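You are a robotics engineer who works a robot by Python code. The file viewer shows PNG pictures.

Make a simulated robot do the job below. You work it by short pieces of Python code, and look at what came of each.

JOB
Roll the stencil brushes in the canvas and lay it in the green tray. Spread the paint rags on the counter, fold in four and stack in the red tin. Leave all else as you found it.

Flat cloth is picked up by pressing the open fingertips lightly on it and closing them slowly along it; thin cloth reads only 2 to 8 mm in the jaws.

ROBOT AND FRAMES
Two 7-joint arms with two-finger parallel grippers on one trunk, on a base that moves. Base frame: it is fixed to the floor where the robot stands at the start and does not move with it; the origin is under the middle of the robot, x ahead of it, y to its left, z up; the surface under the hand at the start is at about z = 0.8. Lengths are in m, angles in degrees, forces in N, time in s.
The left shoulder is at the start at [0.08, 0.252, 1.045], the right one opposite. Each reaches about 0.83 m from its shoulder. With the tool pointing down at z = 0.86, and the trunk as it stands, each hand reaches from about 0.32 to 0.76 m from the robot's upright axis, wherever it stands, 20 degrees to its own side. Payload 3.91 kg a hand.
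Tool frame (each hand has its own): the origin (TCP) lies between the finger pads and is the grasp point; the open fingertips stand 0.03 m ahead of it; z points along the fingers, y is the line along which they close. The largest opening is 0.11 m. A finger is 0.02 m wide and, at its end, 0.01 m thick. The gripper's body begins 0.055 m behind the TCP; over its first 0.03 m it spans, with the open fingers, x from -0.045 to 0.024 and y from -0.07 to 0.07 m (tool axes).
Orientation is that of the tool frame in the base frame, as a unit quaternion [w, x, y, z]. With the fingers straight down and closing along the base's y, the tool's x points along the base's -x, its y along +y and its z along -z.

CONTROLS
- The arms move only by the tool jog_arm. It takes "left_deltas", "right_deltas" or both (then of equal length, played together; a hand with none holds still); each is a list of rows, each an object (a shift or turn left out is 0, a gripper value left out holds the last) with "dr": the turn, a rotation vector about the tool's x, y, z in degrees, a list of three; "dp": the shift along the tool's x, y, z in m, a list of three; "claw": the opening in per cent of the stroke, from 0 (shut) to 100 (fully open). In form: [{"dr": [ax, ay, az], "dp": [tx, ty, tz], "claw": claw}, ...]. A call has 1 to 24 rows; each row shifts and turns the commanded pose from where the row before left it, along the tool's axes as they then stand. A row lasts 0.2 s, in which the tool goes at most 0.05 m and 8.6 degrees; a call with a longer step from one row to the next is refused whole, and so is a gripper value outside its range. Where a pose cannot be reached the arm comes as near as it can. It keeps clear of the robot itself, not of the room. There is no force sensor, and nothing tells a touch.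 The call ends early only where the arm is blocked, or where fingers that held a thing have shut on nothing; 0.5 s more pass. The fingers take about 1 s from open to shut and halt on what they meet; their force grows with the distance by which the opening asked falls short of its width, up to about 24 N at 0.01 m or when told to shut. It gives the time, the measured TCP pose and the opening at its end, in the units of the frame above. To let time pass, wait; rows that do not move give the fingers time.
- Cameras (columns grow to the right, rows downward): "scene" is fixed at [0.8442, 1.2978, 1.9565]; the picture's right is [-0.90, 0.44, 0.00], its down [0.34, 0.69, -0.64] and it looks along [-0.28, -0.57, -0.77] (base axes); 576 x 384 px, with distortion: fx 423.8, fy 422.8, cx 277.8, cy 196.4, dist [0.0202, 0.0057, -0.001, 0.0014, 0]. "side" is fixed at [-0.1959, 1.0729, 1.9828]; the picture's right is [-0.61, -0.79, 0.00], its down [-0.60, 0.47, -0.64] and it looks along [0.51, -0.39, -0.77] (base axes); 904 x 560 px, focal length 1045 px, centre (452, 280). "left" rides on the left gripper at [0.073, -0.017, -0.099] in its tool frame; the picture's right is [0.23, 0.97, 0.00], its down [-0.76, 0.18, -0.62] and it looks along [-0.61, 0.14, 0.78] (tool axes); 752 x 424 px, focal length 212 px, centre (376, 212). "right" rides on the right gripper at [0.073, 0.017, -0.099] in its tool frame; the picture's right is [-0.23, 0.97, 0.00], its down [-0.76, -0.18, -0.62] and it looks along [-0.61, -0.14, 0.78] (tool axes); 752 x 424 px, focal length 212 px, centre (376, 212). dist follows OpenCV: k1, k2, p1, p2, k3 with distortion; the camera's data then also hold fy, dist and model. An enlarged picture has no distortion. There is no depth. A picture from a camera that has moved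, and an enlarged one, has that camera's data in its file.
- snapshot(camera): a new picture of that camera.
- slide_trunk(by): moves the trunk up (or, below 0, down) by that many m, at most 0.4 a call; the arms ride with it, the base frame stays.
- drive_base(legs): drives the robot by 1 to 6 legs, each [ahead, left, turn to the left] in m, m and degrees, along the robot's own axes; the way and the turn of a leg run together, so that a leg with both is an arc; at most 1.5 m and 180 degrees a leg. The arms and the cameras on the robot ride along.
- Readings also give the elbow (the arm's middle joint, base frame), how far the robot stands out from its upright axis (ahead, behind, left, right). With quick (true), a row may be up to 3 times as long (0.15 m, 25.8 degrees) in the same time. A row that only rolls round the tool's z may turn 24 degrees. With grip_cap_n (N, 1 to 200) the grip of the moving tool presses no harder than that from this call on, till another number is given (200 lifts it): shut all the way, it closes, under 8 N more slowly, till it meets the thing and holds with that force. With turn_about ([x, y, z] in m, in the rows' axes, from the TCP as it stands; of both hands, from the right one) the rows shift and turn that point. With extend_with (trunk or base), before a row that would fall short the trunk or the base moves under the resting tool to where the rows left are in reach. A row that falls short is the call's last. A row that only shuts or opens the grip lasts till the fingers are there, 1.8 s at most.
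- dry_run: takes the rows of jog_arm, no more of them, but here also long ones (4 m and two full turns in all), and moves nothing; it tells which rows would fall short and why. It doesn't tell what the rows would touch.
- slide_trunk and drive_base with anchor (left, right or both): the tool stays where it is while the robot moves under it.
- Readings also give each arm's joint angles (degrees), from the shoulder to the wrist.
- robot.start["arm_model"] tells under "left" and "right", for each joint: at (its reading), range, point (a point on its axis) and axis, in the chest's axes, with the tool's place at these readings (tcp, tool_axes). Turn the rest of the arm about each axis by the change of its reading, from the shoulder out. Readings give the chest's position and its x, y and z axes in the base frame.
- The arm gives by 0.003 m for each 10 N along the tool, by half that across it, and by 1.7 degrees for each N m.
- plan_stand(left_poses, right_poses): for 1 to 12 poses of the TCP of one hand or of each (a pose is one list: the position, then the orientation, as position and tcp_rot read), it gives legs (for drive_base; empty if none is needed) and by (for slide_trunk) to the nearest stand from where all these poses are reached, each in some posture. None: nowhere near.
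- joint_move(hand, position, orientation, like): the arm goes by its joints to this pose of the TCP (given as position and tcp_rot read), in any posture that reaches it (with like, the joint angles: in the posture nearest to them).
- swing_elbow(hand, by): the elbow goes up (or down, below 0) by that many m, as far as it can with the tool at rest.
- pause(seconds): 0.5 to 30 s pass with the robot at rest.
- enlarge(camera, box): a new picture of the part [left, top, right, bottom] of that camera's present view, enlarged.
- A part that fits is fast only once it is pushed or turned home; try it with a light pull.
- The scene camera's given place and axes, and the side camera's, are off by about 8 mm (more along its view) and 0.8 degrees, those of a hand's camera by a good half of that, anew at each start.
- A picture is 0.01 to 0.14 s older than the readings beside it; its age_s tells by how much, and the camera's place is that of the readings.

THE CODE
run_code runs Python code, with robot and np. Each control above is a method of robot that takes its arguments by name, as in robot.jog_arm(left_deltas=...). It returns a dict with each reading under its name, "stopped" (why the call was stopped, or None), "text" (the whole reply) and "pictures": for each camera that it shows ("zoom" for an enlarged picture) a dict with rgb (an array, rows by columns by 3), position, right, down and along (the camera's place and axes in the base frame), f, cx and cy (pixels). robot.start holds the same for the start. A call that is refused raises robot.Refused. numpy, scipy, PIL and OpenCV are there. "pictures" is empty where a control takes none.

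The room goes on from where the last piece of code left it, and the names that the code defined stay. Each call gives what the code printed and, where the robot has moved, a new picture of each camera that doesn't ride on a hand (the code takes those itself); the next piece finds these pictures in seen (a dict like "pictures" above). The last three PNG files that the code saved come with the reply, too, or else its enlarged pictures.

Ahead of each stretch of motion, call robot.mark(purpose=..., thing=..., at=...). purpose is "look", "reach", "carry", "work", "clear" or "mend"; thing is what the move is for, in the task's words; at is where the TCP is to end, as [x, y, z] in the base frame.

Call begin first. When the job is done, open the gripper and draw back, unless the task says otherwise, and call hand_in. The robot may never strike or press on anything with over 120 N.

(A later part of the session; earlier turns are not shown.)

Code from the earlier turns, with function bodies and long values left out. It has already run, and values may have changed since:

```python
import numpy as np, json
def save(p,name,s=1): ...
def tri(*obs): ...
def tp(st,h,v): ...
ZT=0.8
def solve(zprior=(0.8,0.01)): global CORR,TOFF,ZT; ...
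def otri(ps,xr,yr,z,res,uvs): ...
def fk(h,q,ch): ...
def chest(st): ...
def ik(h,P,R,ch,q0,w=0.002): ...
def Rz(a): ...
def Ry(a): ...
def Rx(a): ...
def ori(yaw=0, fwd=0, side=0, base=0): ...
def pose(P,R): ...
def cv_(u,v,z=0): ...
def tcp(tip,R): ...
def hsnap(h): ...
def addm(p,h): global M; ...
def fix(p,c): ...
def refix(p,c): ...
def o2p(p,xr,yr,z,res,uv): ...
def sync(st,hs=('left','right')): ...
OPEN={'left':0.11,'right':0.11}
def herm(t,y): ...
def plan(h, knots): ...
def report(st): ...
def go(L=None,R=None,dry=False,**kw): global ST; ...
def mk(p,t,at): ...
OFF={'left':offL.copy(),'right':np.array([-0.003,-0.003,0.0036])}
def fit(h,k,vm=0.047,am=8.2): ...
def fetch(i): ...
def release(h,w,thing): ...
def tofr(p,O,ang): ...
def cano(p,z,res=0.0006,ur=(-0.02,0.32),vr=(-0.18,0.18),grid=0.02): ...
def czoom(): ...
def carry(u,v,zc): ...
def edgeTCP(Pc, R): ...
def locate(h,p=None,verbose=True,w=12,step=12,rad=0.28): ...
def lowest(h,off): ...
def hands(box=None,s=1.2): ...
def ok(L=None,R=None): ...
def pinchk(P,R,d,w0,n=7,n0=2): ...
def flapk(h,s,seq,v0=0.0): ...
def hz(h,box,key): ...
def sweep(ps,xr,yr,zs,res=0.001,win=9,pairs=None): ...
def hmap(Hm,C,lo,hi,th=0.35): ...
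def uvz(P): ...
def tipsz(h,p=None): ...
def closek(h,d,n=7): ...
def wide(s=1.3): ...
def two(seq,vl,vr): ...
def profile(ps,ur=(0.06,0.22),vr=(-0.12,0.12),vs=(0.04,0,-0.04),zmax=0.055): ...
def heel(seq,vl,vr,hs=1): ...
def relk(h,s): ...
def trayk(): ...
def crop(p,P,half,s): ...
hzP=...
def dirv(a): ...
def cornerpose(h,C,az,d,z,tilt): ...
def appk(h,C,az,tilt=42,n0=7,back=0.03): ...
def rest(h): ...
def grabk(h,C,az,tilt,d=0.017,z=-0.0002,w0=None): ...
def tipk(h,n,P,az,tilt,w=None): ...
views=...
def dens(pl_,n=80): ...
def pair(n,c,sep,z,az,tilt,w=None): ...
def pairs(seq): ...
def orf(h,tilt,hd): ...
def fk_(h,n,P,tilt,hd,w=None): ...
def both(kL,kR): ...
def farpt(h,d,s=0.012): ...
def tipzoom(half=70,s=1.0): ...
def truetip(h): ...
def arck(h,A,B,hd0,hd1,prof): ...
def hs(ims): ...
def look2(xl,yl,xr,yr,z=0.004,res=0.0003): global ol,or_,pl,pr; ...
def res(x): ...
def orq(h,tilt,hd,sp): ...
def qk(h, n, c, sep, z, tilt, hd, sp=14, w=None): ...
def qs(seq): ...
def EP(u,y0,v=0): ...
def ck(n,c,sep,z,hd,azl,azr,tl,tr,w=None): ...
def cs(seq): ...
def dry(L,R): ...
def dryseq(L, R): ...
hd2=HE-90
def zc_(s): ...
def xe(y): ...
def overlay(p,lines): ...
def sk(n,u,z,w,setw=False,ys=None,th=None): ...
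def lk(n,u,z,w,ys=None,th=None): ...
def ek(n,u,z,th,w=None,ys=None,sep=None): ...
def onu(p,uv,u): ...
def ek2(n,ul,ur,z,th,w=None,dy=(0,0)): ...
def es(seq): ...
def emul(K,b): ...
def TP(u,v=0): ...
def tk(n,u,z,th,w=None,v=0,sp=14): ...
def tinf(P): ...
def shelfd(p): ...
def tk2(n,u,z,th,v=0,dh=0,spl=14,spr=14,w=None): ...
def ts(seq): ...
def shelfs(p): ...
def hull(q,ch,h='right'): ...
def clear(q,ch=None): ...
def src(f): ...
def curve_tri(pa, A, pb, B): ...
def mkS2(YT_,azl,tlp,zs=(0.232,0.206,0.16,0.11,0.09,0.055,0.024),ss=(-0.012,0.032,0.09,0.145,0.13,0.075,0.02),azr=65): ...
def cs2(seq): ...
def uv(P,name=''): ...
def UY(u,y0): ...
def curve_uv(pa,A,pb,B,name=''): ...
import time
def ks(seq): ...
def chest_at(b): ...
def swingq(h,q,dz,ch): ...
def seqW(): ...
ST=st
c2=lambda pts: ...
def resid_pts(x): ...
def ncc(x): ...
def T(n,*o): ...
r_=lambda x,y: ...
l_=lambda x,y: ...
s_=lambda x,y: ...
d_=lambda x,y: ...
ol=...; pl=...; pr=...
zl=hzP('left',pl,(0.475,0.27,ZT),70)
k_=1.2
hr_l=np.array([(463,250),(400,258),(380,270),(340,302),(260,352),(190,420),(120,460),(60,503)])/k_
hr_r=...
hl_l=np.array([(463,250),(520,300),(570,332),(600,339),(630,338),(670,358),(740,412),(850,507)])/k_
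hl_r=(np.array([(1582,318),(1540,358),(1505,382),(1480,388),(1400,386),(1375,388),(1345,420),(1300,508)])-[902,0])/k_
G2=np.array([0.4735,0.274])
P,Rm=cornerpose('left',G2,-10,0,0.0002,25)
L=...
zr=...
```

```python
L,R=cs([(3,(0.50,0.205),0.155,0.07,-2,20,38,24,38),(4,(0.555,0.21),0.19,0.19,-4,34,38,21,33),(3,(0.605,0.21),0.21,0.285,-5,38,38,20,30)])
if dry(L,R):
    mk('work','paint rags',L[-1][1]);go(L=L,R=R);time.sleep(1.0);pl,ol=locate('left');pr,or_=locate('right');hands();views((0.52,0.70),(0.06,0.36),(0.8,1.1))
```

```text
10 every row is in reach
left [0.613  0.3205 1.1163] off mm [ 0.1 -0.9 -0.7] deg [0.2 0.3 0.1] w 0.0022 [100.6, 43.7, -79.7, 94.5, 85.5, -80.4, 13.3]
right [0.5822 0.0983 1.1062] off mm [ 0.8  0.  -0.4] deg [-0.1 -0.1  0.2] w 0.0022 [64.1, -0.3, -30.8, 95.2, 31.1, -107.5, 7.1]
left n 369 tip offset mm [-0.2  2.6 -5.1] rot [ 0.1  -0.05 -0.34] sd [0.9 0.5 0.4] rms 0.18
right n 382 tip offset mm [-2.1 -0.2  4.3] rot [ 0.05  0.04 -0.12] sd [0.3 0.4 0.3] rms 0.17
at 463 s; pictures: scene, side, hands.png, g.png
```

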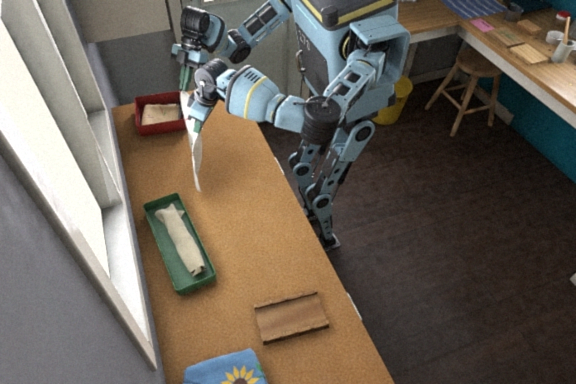

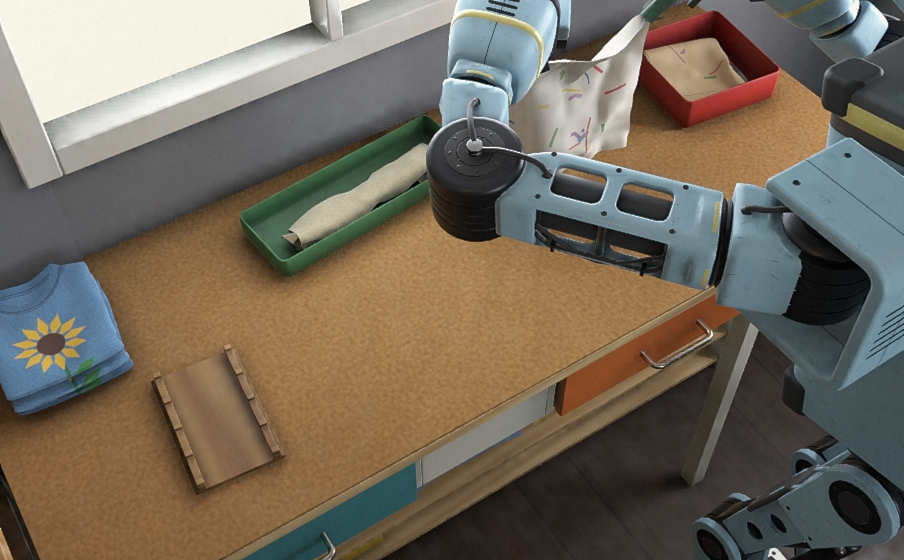

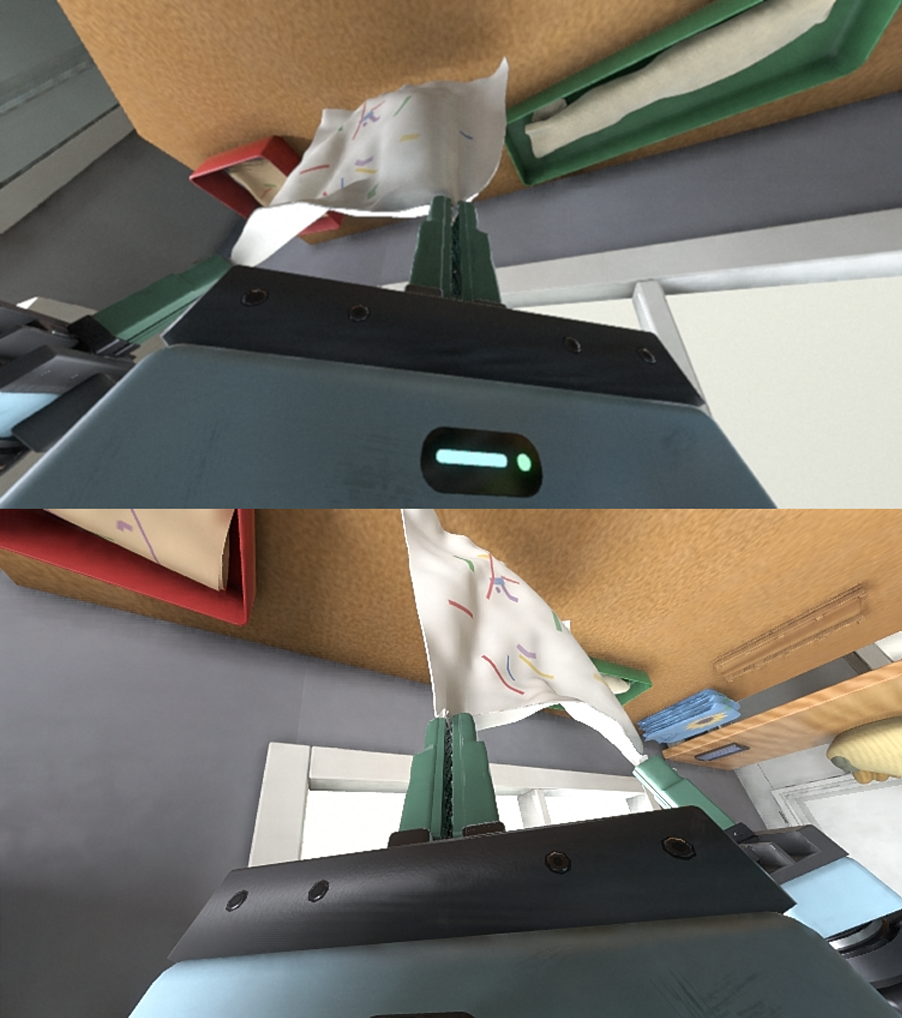

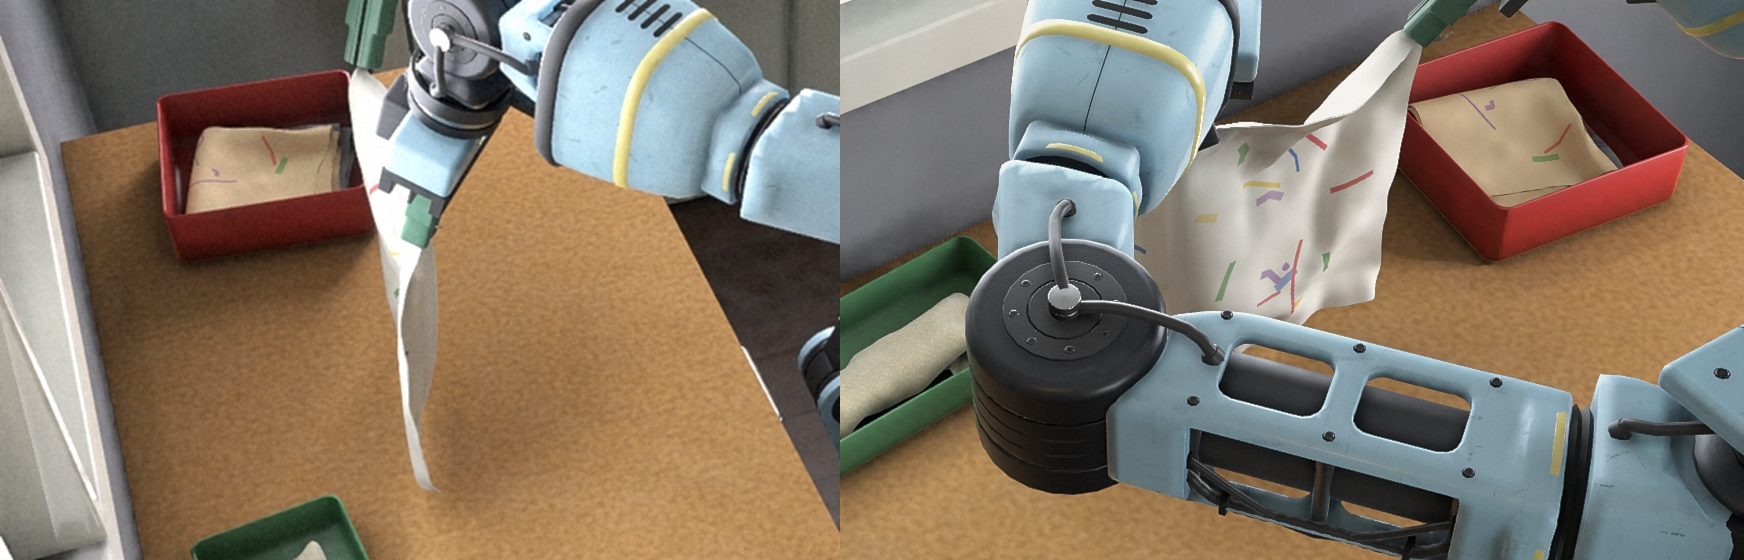

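```python
T('BL',s_(437,491),(pl,(505/1.2,57/1.2)));T('BR',d_(1375,299),(pl,(323/1.2,109/1.2)))
zl=hz('left',[170,100,430,247],pl['key']);zr=hz('right',[330,100,590,247],pr['key']);save(hs([zl['rgb'],zr['rgb']]),'a',1.2)
print(tp(ST,'left',(0,0,0.03))+ol,tp(ST,'right',(0,0,0.03))+or_)
```

```text
BL [0.6509 0.3457 0.042 ] [0.0002, 0.0002]
BR [0.5893 0.1079 0.0381] [0.0007, 0.0007]
[0.62016153 0.3162175  1.08300072] [0.59267928 0.10623547 1.08449622]
at 463 s; pictures: a.png
```

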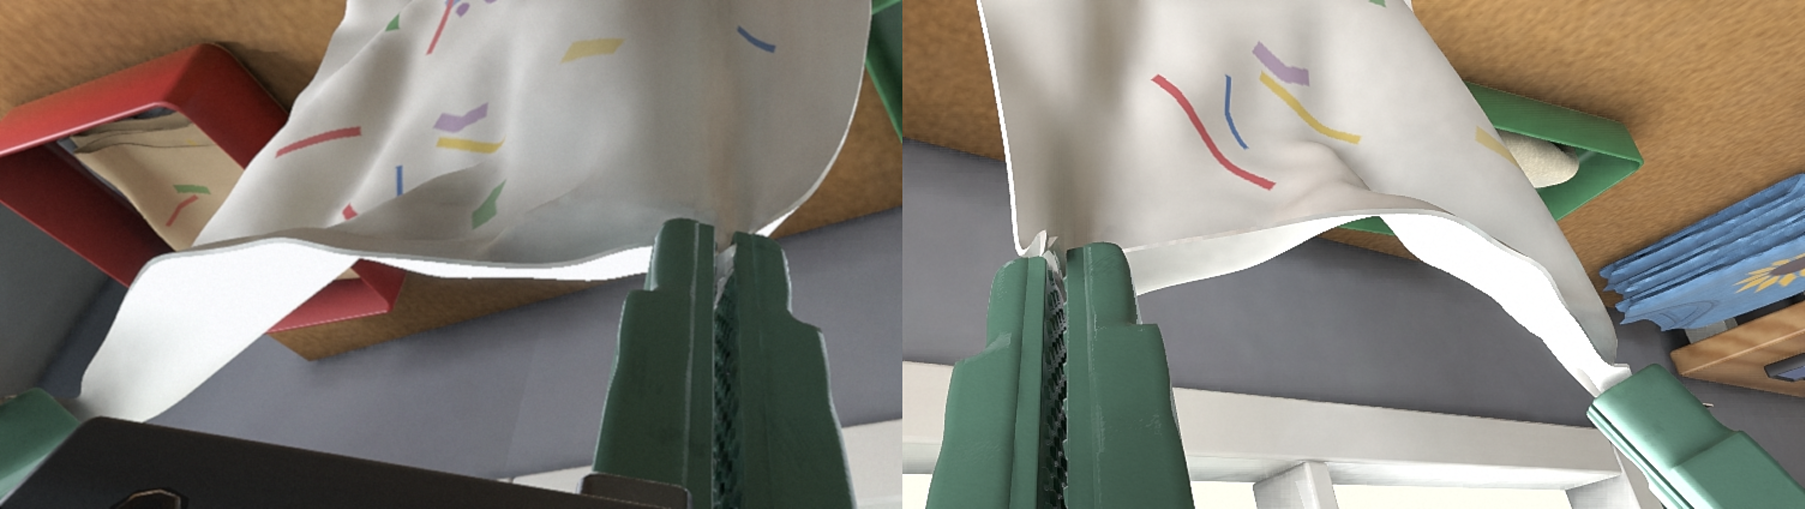

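```python
OFF['left']=np.array([-0.004,0.001,-0.002]);OFF['right']=np.array([0.001,0,0.0055])
L,R=cs([(3,(0.655,0.183),0.232,0.26,-5,38,38,20,32),(2,(0.632,0.184),0.235,0.226,-5,38,38,21,32),(4,(0.53,0.192),0.236,0.13,-5,40,40,23,34),(4,(0.43,0.2),0.237,0.048,-5,42,42,25,36),(4,(0.38,0.204),0.237,0.015,-5,42,42,26,38)])
print([k[0] for k in L],[clear(ik('right',k[1],k[2],chest(ST),ST['right_joint angles'])[0]) for k in R])
if dry(L,R):
    mk('work','paint rags',L[-1][1]);go(L=L,R=R);views((0.33,0.68),(0.04,0.36),(0.8,0.83));hands()
```

```text
[3, 2, 4, 4, 4] [array([0.178, 0.261]), array([0.184, 0.262]), array([0.223, 0.305]), array([0.295, 0.38 ]), array([0.342, 0.427])]
17 every row is in reach
left [0.3856 0.329  0.845 ] off mm [ 0.2 -1.7 -0.1] deg [-0.2  0.1 -0.1] w 0.0022 [61.6, 60.1, -94.3, 129.3, 31.0, -53.4, 42.3]
right [0.3551 0.0757 0.8348] off mm [1.2 0.9 0.5] deg [0.6 0.1 0.5] w 0.0022 [7.0, 22.5, -40.4, 124.9, 11.7, -67.7, 5.1]
at 467 s; pictures: scene, side, g.png, hands.png
```

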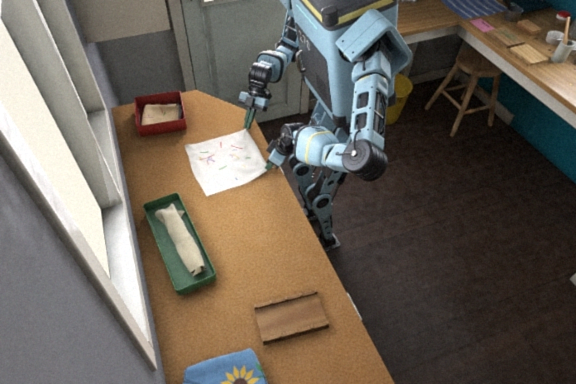

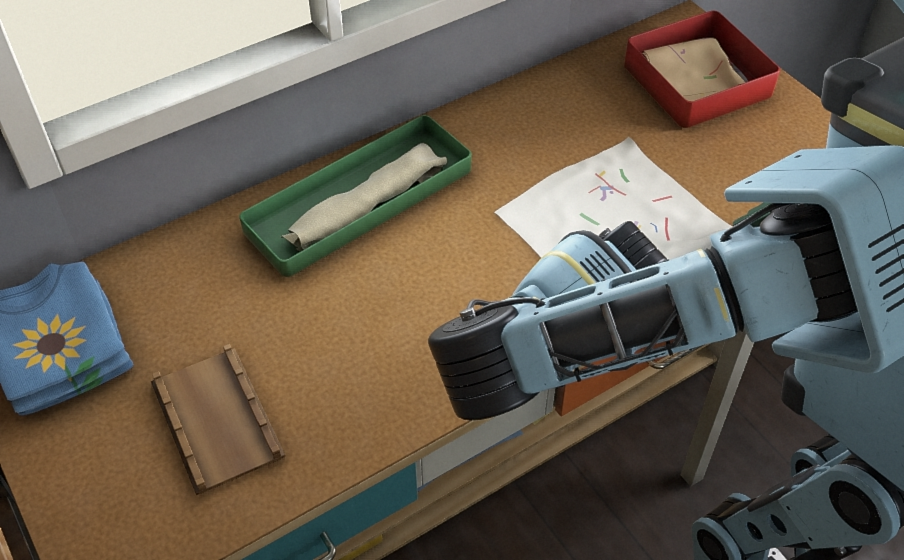

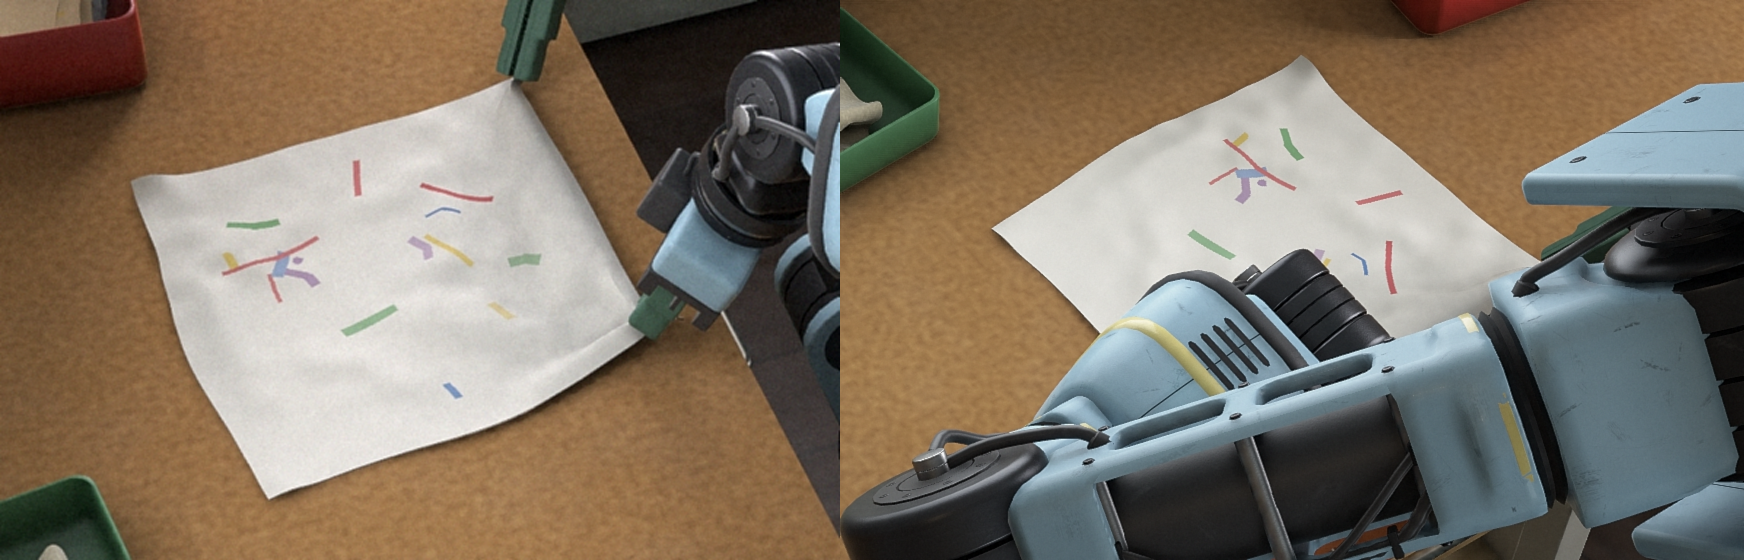

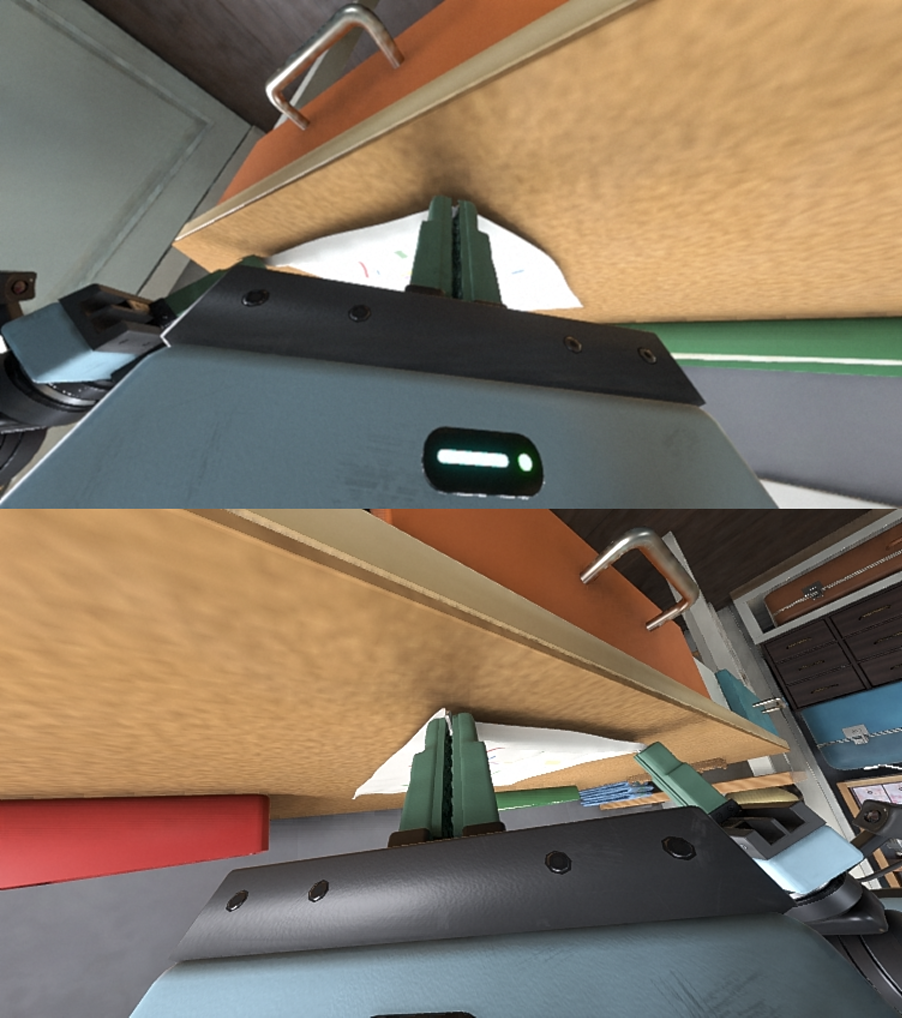

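```python
L,R=cs([(1,(0.38,0.204),0.233,0.012,-5,42,42,28,38),(3,(0.379,0.204),0.235,0.013,-5,42,42,30,38,0.028),(2,(0.367,0.205),0.256,0.024,-5,43,43,34,38)])
if dry(L,R):
    mk('clear','paint rags',L[-1][1]);go(L=L,R=R);views((0.33,0.68),(0.04,0.36),(0.8,0.83))
    look2((0.33,0.45),(0.27,0.39),(0.32,0.44),(0.02,0.14),z=0.002,res=0.0002)
    zl=hzP('left',pl,(0.38,0.325,ZT+0.005),50);zr=hzP('right',pr,(0.365,0.085,ZT+0.005),50)
    zl2=hzP('left',pl,(0.365,0.085,ZT+0.005),45);zr2=hzP('right',pr,(0.38,0.325,ZT+0.005),45)
    save(np.vstack([hs([zl['rgb'],zr['rgb']]),hs([zr2['rgb'],zl2['rgb']])]),'a')
```

```text
6 every row is in reach
left [0.3709 0.3443 0.8523] off mm [-0.   0.3  0.2] deg [ 0.   0.1 -0. ] w 0.0284 [57.3, 67.0, -94.8, 132.9, 18.8, -44.1, 46.4]
right [0.34   0.0664 0.844 ] off mm [-0.3  0.3  0.7] deg [ 0.  -0.  -0.1] w 0.0282 [5.2, 24.8, -39.9, 128.9, 11.4, -69.0, 5.4]
left n 304 tip offset mm [-6.2 -0.  -0.3] rot [-0.2   0.53 -1.12] sd [0.2 0.3 0.2] rms 0.12
right n 118 tip offset mm [ 3.2 -0.7  4.7] rot [-0.2   0.08 -0.25] sd [0.2 0.2 0.2] rms 0.23
at 469 s; pictures: scene, side, g.png, o2.png, a.png
```

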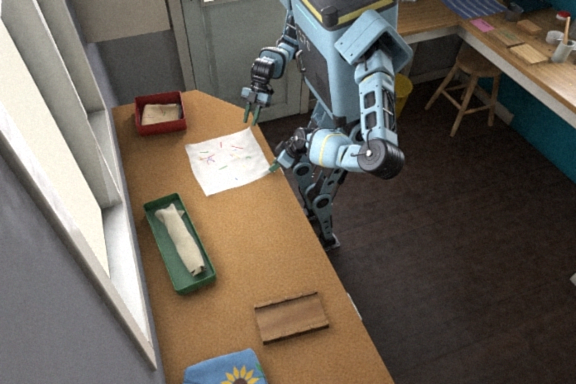

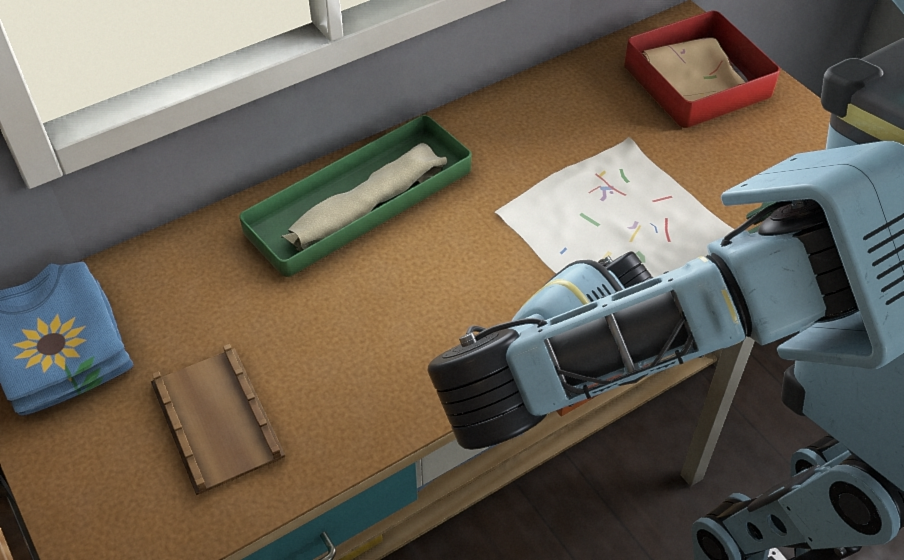

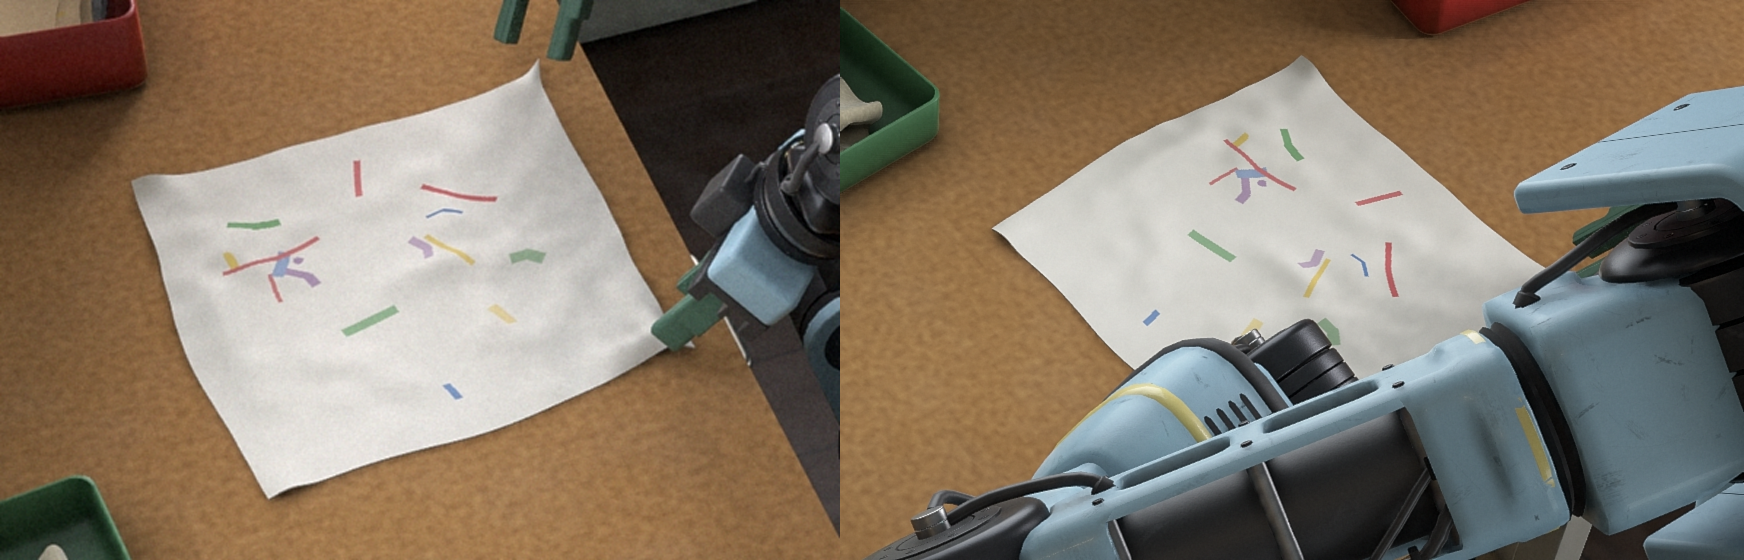

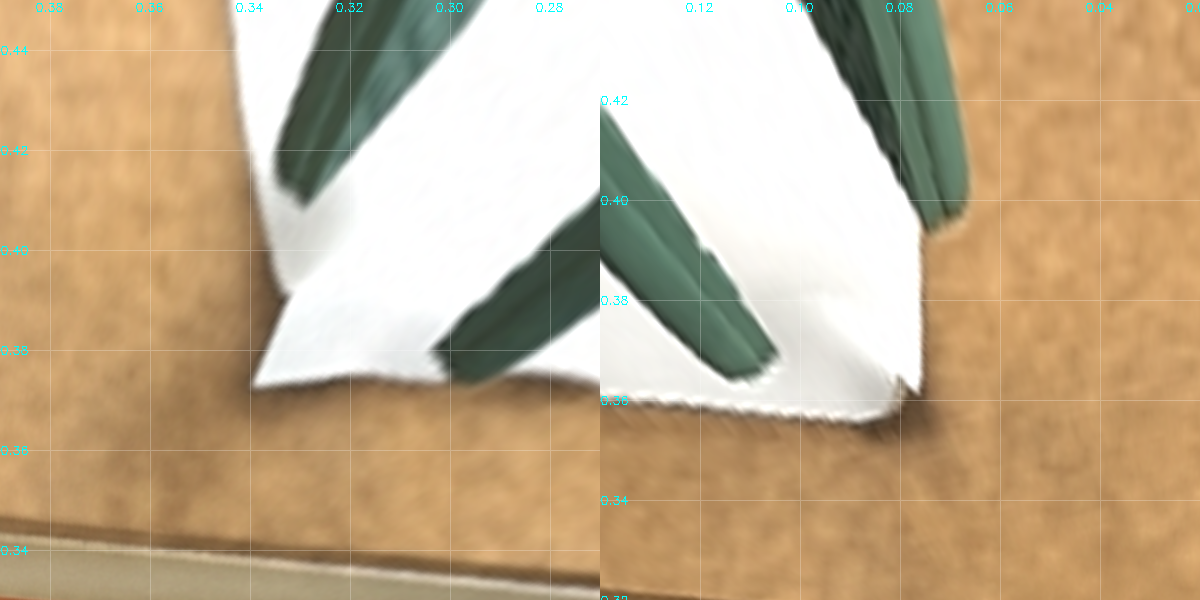

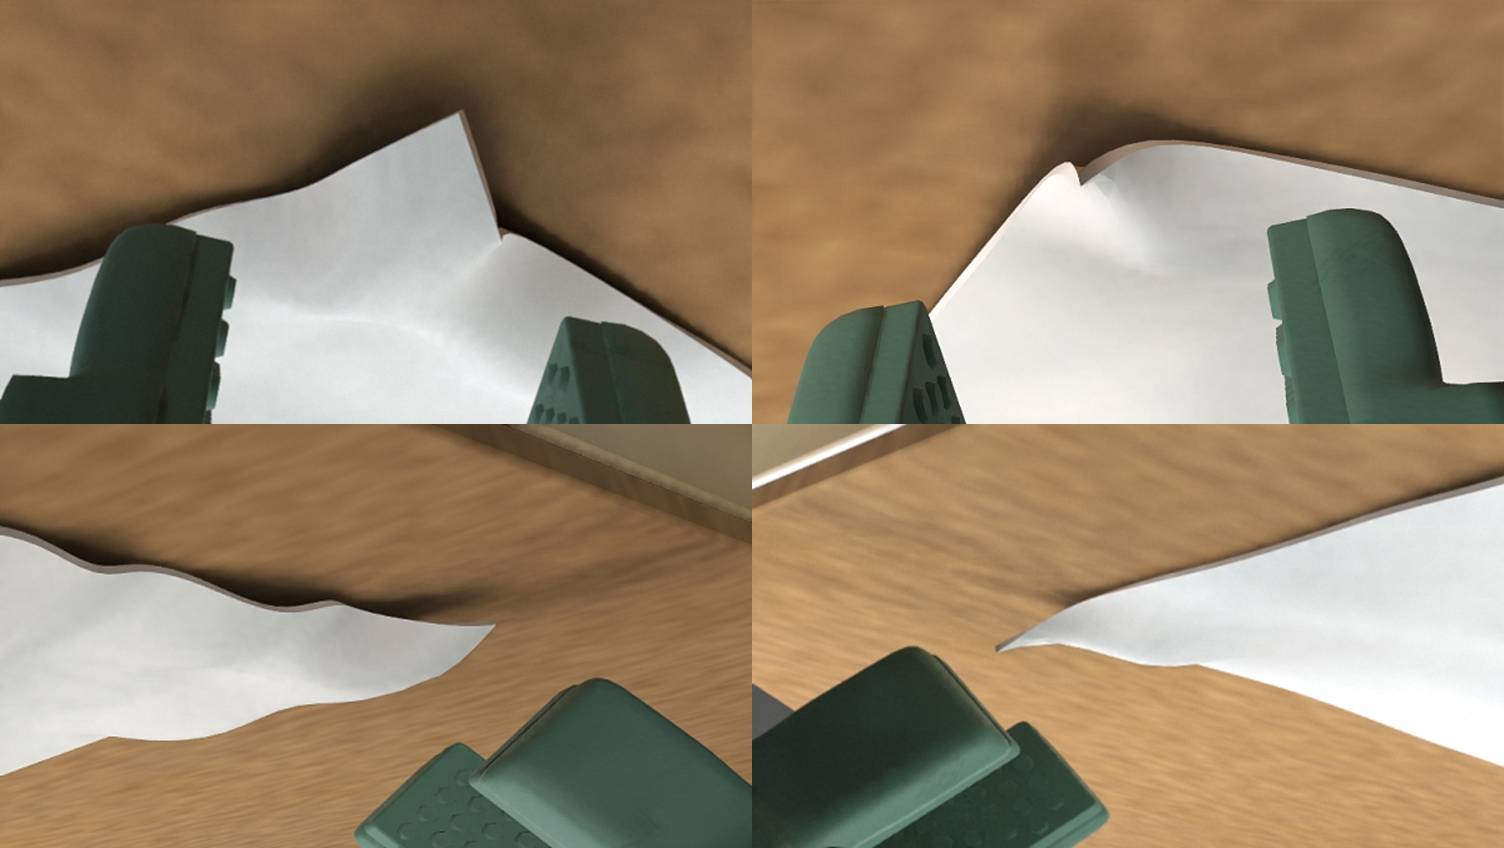

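```python
T('L tip',(zl,(462,111)),(zr2,(496,625-424)));T('L hump',(zl,(501,237)),(zr2,(445,674-424)));T('L hem',(zl,(305,186)),(zr2,(335,602-424)))
T('R tip',(zr,(1081-752,183)),(zl2,(997-752,649-424)));T('R hem',(zr,(1165-752,142)),(zl2,(1085-752,597-424)))
T('farR',s_(131,183),d_(1304,56));T('farL',s_(269,498),d_(992,229))
```

```text
L tip [0.371  0.3415 0.0043] [0.0003, 0.0003]
L hump [0.3799 0.3403 0.0104] [0.0009, 0.0009]
L hem [ 0.3795  0.3146 -0.0014] [0.0003, 0.0003]
R tip [0.3512 0.0718 0.0103] [0.0001, 0.0001]
R hem [0.3572 0.085  0.0009] [0.0005, 0.0005]
farR [0.6243 0.0604 0.0046] [0.0006, 0.0006]
farL [0.6354 0.3384 0.0018] [0.0004, 0.0004]
at 469 s; pictures: none, as the robot has not moved
```

```python
OFF['left']=ol.copy();OFF['right']=or_.copy()
CB=np.array([0.3705,0.3422]);CC=np.array([0.3505,0.0712])
L=grabk('left',CB,-42,32,0.0145,0.0002,0.028);R=grabk('right',CC,42,36,0.018,0.0002,0.028)
if dry(L,R):
    mk('reach','paint rags',L[1][1]);go(L=L,R=R);tipzoom(80)
    zl2=hzP('left',pl,(0.365,0.085,ZT+0.005),45);zr2=hzP('right',pr,(0.38,0.325,ZT+0.005),45);print(truetip('left'),truetip('right'));views((0.33,0.45),(0.04,0.36),(0.8,0.83))
```

```text
12 every row is in reach
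left [0.3813 0.3375 0.8332] off mm [-0.7  0.   0.7] deg [ 0.2 -0.3 -0.1] w 0.0022 [54.9, 62.4, -93.0, 129.6, 16.7, -49.2, 52.2]
right [0.353  0.0775 0.8273] off mm [-0.6 -0.1  0.5] deg [ 0.3 -0.1  0.1] w 0.0024 [9.4, 23.7, -41.8, 123.5, 15.5, -68.7, 1.7]
[0.38698828 0.32688016 0.80743701] [0.3693483  0.08872424 0.80782932]
at 477 s; pictures: scene, side, tips.png, g.png
```

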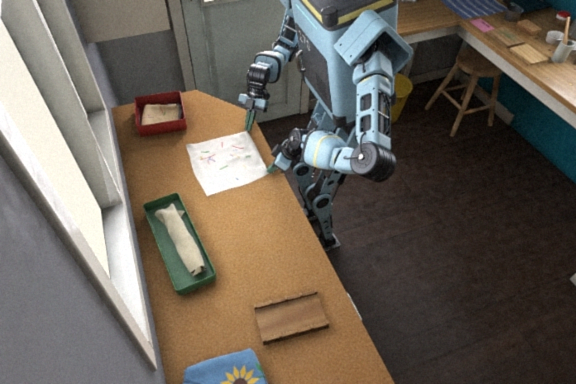

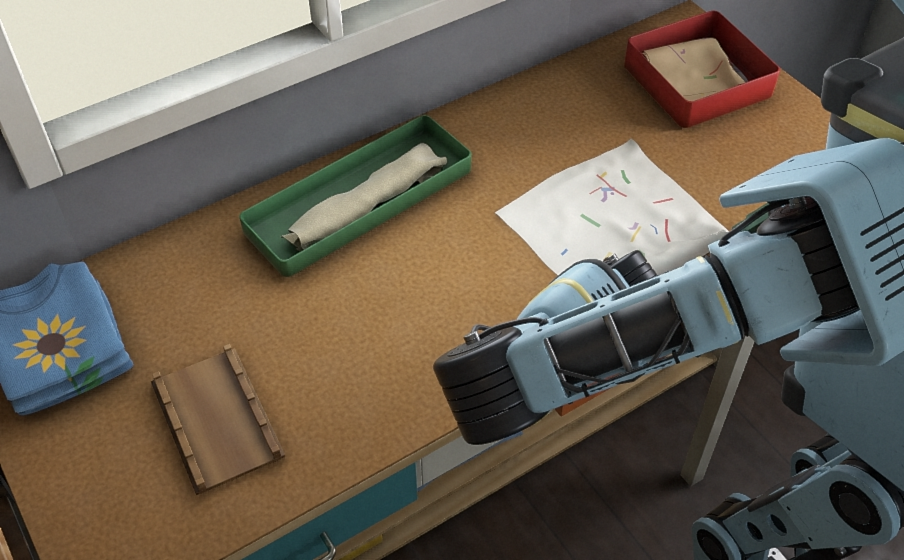

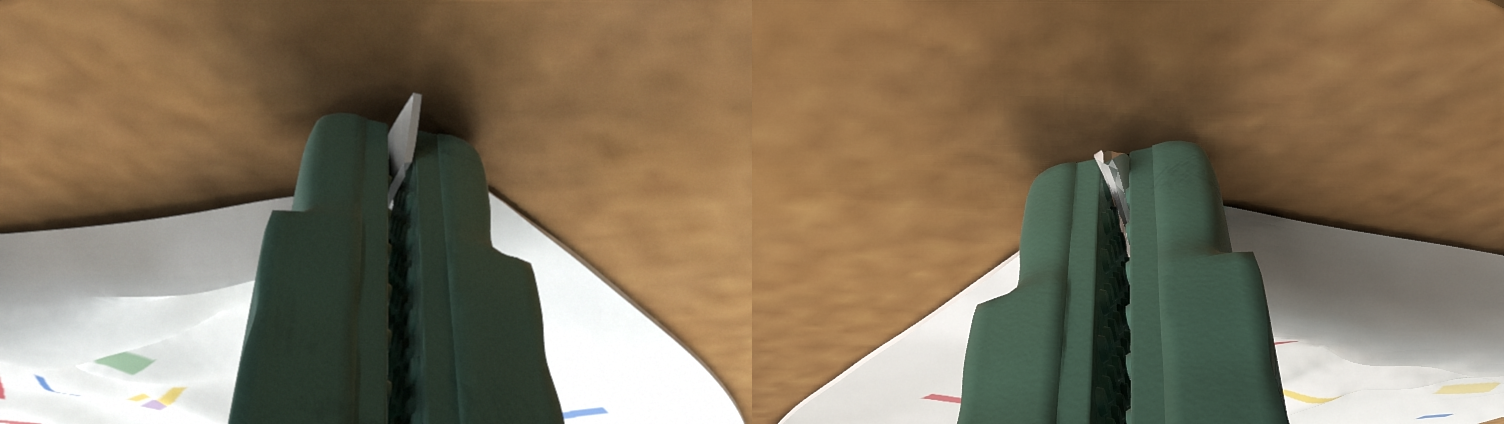

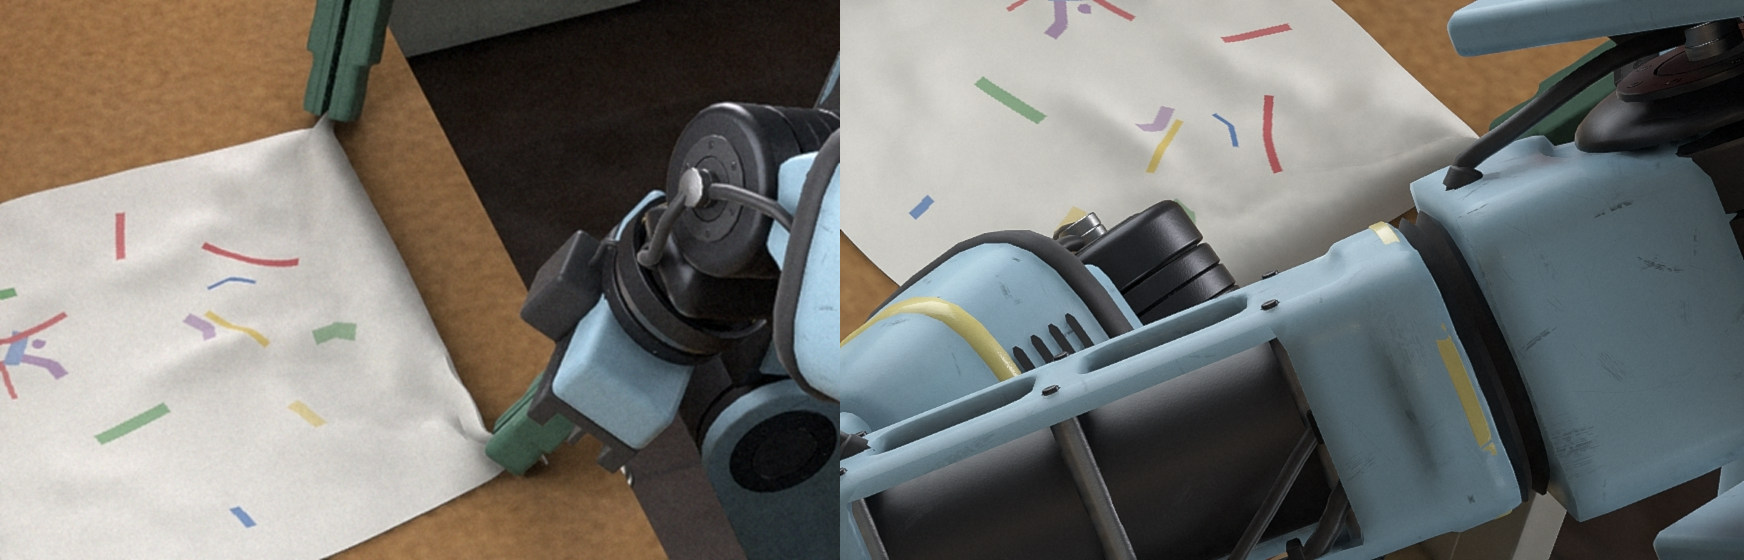

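```python
OFF['left']=np.array([-0.003,0.001,-0.002]);OFF['right']=np.array([0.0015,0,0.005])
YT=0.215;UC=0.116;SP=0.234
S1=[(3,(0.405,0.208),SP,0.07,-6,40,48,29,34),(3,(0.445,0.215),SP,0.185,-18,40,48,25,30),(4,(0.462,0.228),SP,0.268,-46,40,54,20,25),(4,(0.455,0.236),SP,0.278,-73,39,60,16,21),(3,zc_(-0.032),SP,0.272,hd2,38,65,14,20)]
S2=mkS2(YT,35,0,zs=(0.25,0.222,0.17,0.116,0.097,0.058,0.024),ss=(-0.012,0.032,0.09,0.152,0.138,0.08,0.02))
L,R=cs(S1+S2);print([k[0] for k in L]);okk=dryseq(L,R)
L,R=cs(S1)
if dry(L,R) and okk:
    mk('work','paint rags',L[-1][1]);go(L=L,R=R);time.sleep(1.8);pl,ol=locate('left');pr,or_=locate('right');views((0.28,0.62),(0.16,0.30),(0.8,0.95));hands()
```

```text
[3, 4, 4, 4, 3, 2, 2, 3, 3, 2, 3, 3]
every row is in reach
19 every row is in reach
left [0.5747 0.2295 1.1043] off mm [-0.1 -1.   0. ] deg [0.3 0.1 0.1] w 0.0022 [101.6, 25.4, -81.7, 77.3, 101.7, -94.7, -74.3]
right [0.3237 0.2525 1.0972] off mm [0.3 0.4 0.8] deg [-0.1  0.1  0.2] w 0.0024 [108.8, -14.0, -88.4, 105.9, 85.0, -104.3, 143.1]
left n 654 tip offset mm [ 3.1  2.2 -5.3] rot [ 0.47 -0.47 -0.02] sd [0.3 0.3 0.2] rms 0.23
right n 454 tip offset mm [ 0.2 -0.7  3.4] rot [-0.07 -0.21 -0.05] sd [0.3 0.3 0.3] rms 0.14
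at 483 s; pictures: scene, side, g.png, hands.png
```

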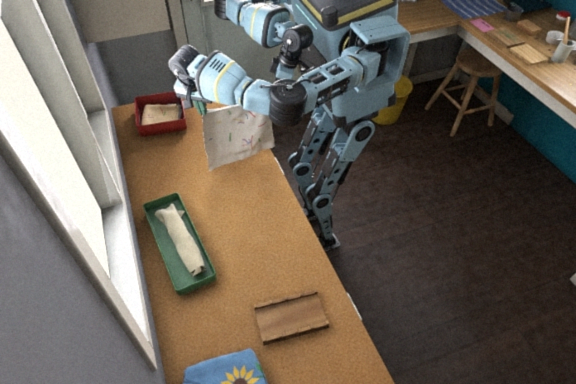

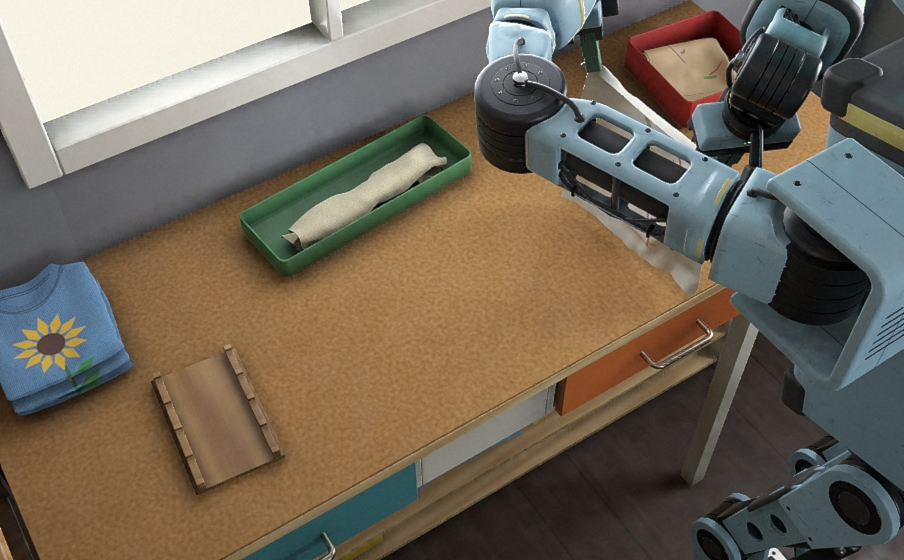

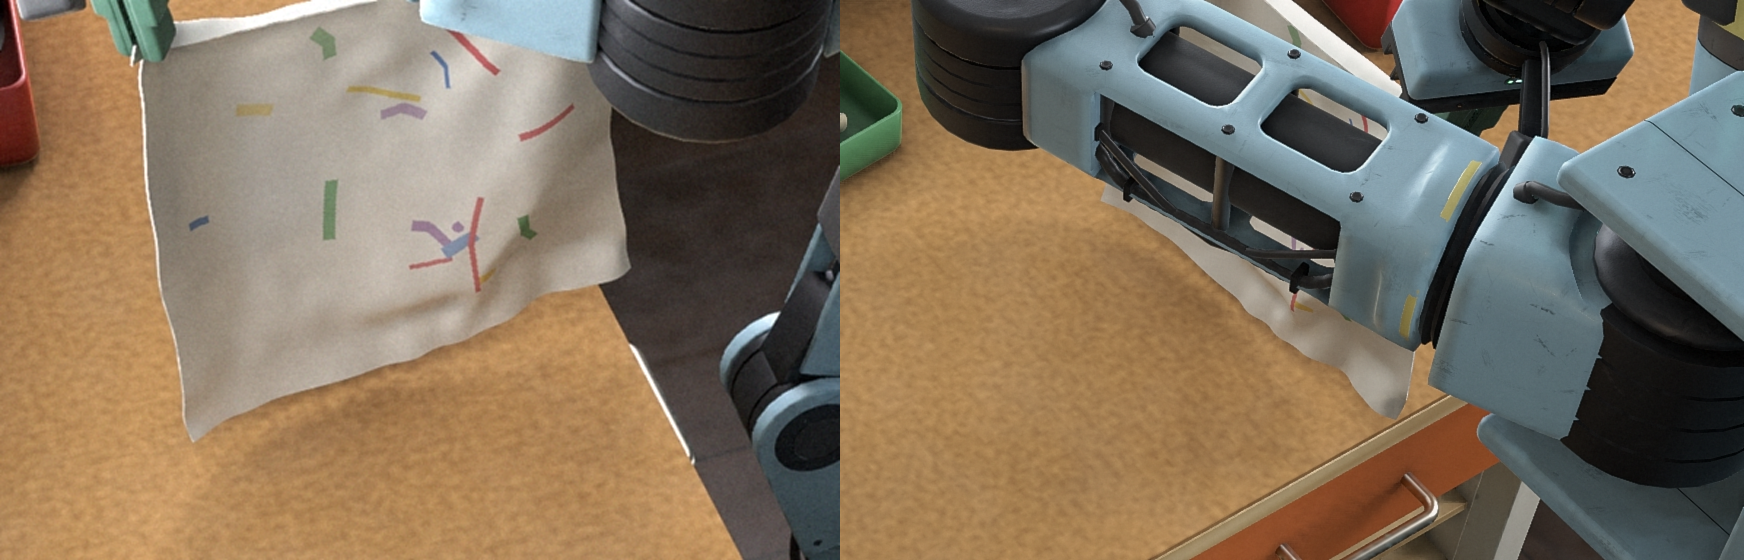

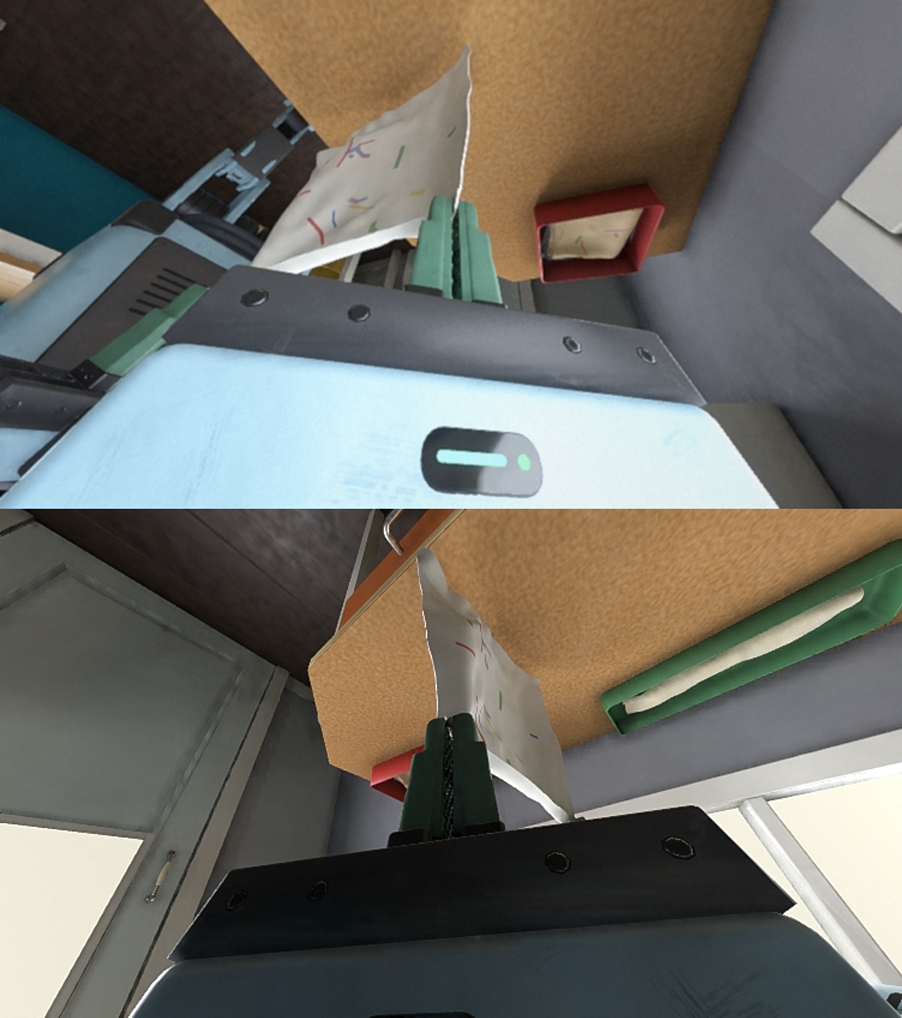

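```python
uv(tri(s_(192,441),d_(1101,202)),'tail far');uv(tri(s_(192,441),(pl,(467/1.2,44/1.2))),'tail far')
uv(tri(s_(628,270),d_(1400,417)),'tail near');uv(tri(d_(1400,417),(pr,(420/1.2,(550-509)/1.2))),'tail near')
uv(tri(s_(478,290),d_(1294,310)),'red end')
uv(tp(ST,'left',(0,0,0.03))+ol,'l');uv(tp(ST,'right',(0,0,0.03))+or_,'r')
```

```text
tail far u 0.2518 y0 0.2674 z 0.0153
tail far u 0.2517 y0 0.2682 z 0.0175
tail near u -0.0116 y0 0.2315 z 0.0232
tail near u -0.0122 y0 0.2332 z 0.0279
red end u 0.0805 y0 0.2450 z 0.0492
l u 0.2388 y0 0.2478 z 0.2687
r u -0.0020 y0 0.2464 z 0.2712
at 483 s; pictures: none, as the robot has not moved
```

```python
OFF['left']=np.array([0.002,0.003,-0.0045]);OFF['right']=np.array([0.0018,-0.0005,0.0045]);SP=0.237
Z1=[(2,0.112,-0.014,0.25,0.246,38,65,12,20),(2,0.112,0.03,0.222,0.218,38,65,10,18),(3,0.112,0.09,0.168,0.165,36,65,8,16),(3,0.112,0.149,0.113,0.111,34,65,8,16),(2,0.113,0.135,0.094,0.093,34,65,10,18),(3,0.114,0.078,0.056,0.056,36,65,16,22),(3,0.114,0.015,0.026,0.026,36,64,23,26)]
L,R=cs2(Z1)
q=ST['right_joint angles'];cl=[]
for k in R:
    q=ik('right',k[1],k[2],chest(ST),q)[0];cl.append(np.round(clear(q),3))
if min(min(c) for c in cl)>0.05 and dry(L,R):
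    mk('work','paint rags',L[-1][1]);go(L=L,R=R);views((0.28,0.62),(0.05,0.28),(0.8,0.85));hands()
    look2((0.40,0.64),(0.06,0.30),(0.26,0.50),(0.06,0.30),z=0.003,res=0.0003)
    for h,o in(('left',ol),('right',or_)):
        if o is not None: uv(tp(ST,h,(0,0,0.03))+o,h)
```

```text
18 every row is in reach
left [0.5684 0.1842 0.8595] off mm [ 0.5 -1.   0.2] deg [ 0.2 -0.1  0. ] w 0.0022 [78.6, 15.2, -86.0, 57.4, 95.7, -74.4, -88.0]
right [0.3121 0.2082 0.8503] off mm [-1.   0.4  0.7] deg [-0.   0.2  0. ] w 0.0024 [83.1, -12.5, -118.0, 102.2, 53.1, -94.4, 150.4]
left n 399 tip offset mm [ 1.2  4.7 -4.6] rot [ 0.67 -0.76 -0.31] sd [0.1 0.1 0.1] rms 0.18
right n 305 tip offset mm [ 2.2 -0.   5.2] rot [-0.   -0.13 -0.29] sd [0.1 0.2 0.2] rms 0.11
left u 0.2321 y0 0.2009 z 0.0261
right u -0.0053 y0 0.2009 z 0.0273
at 487 s; pictures: scene, side, g.png, hands.png, o2.png
```

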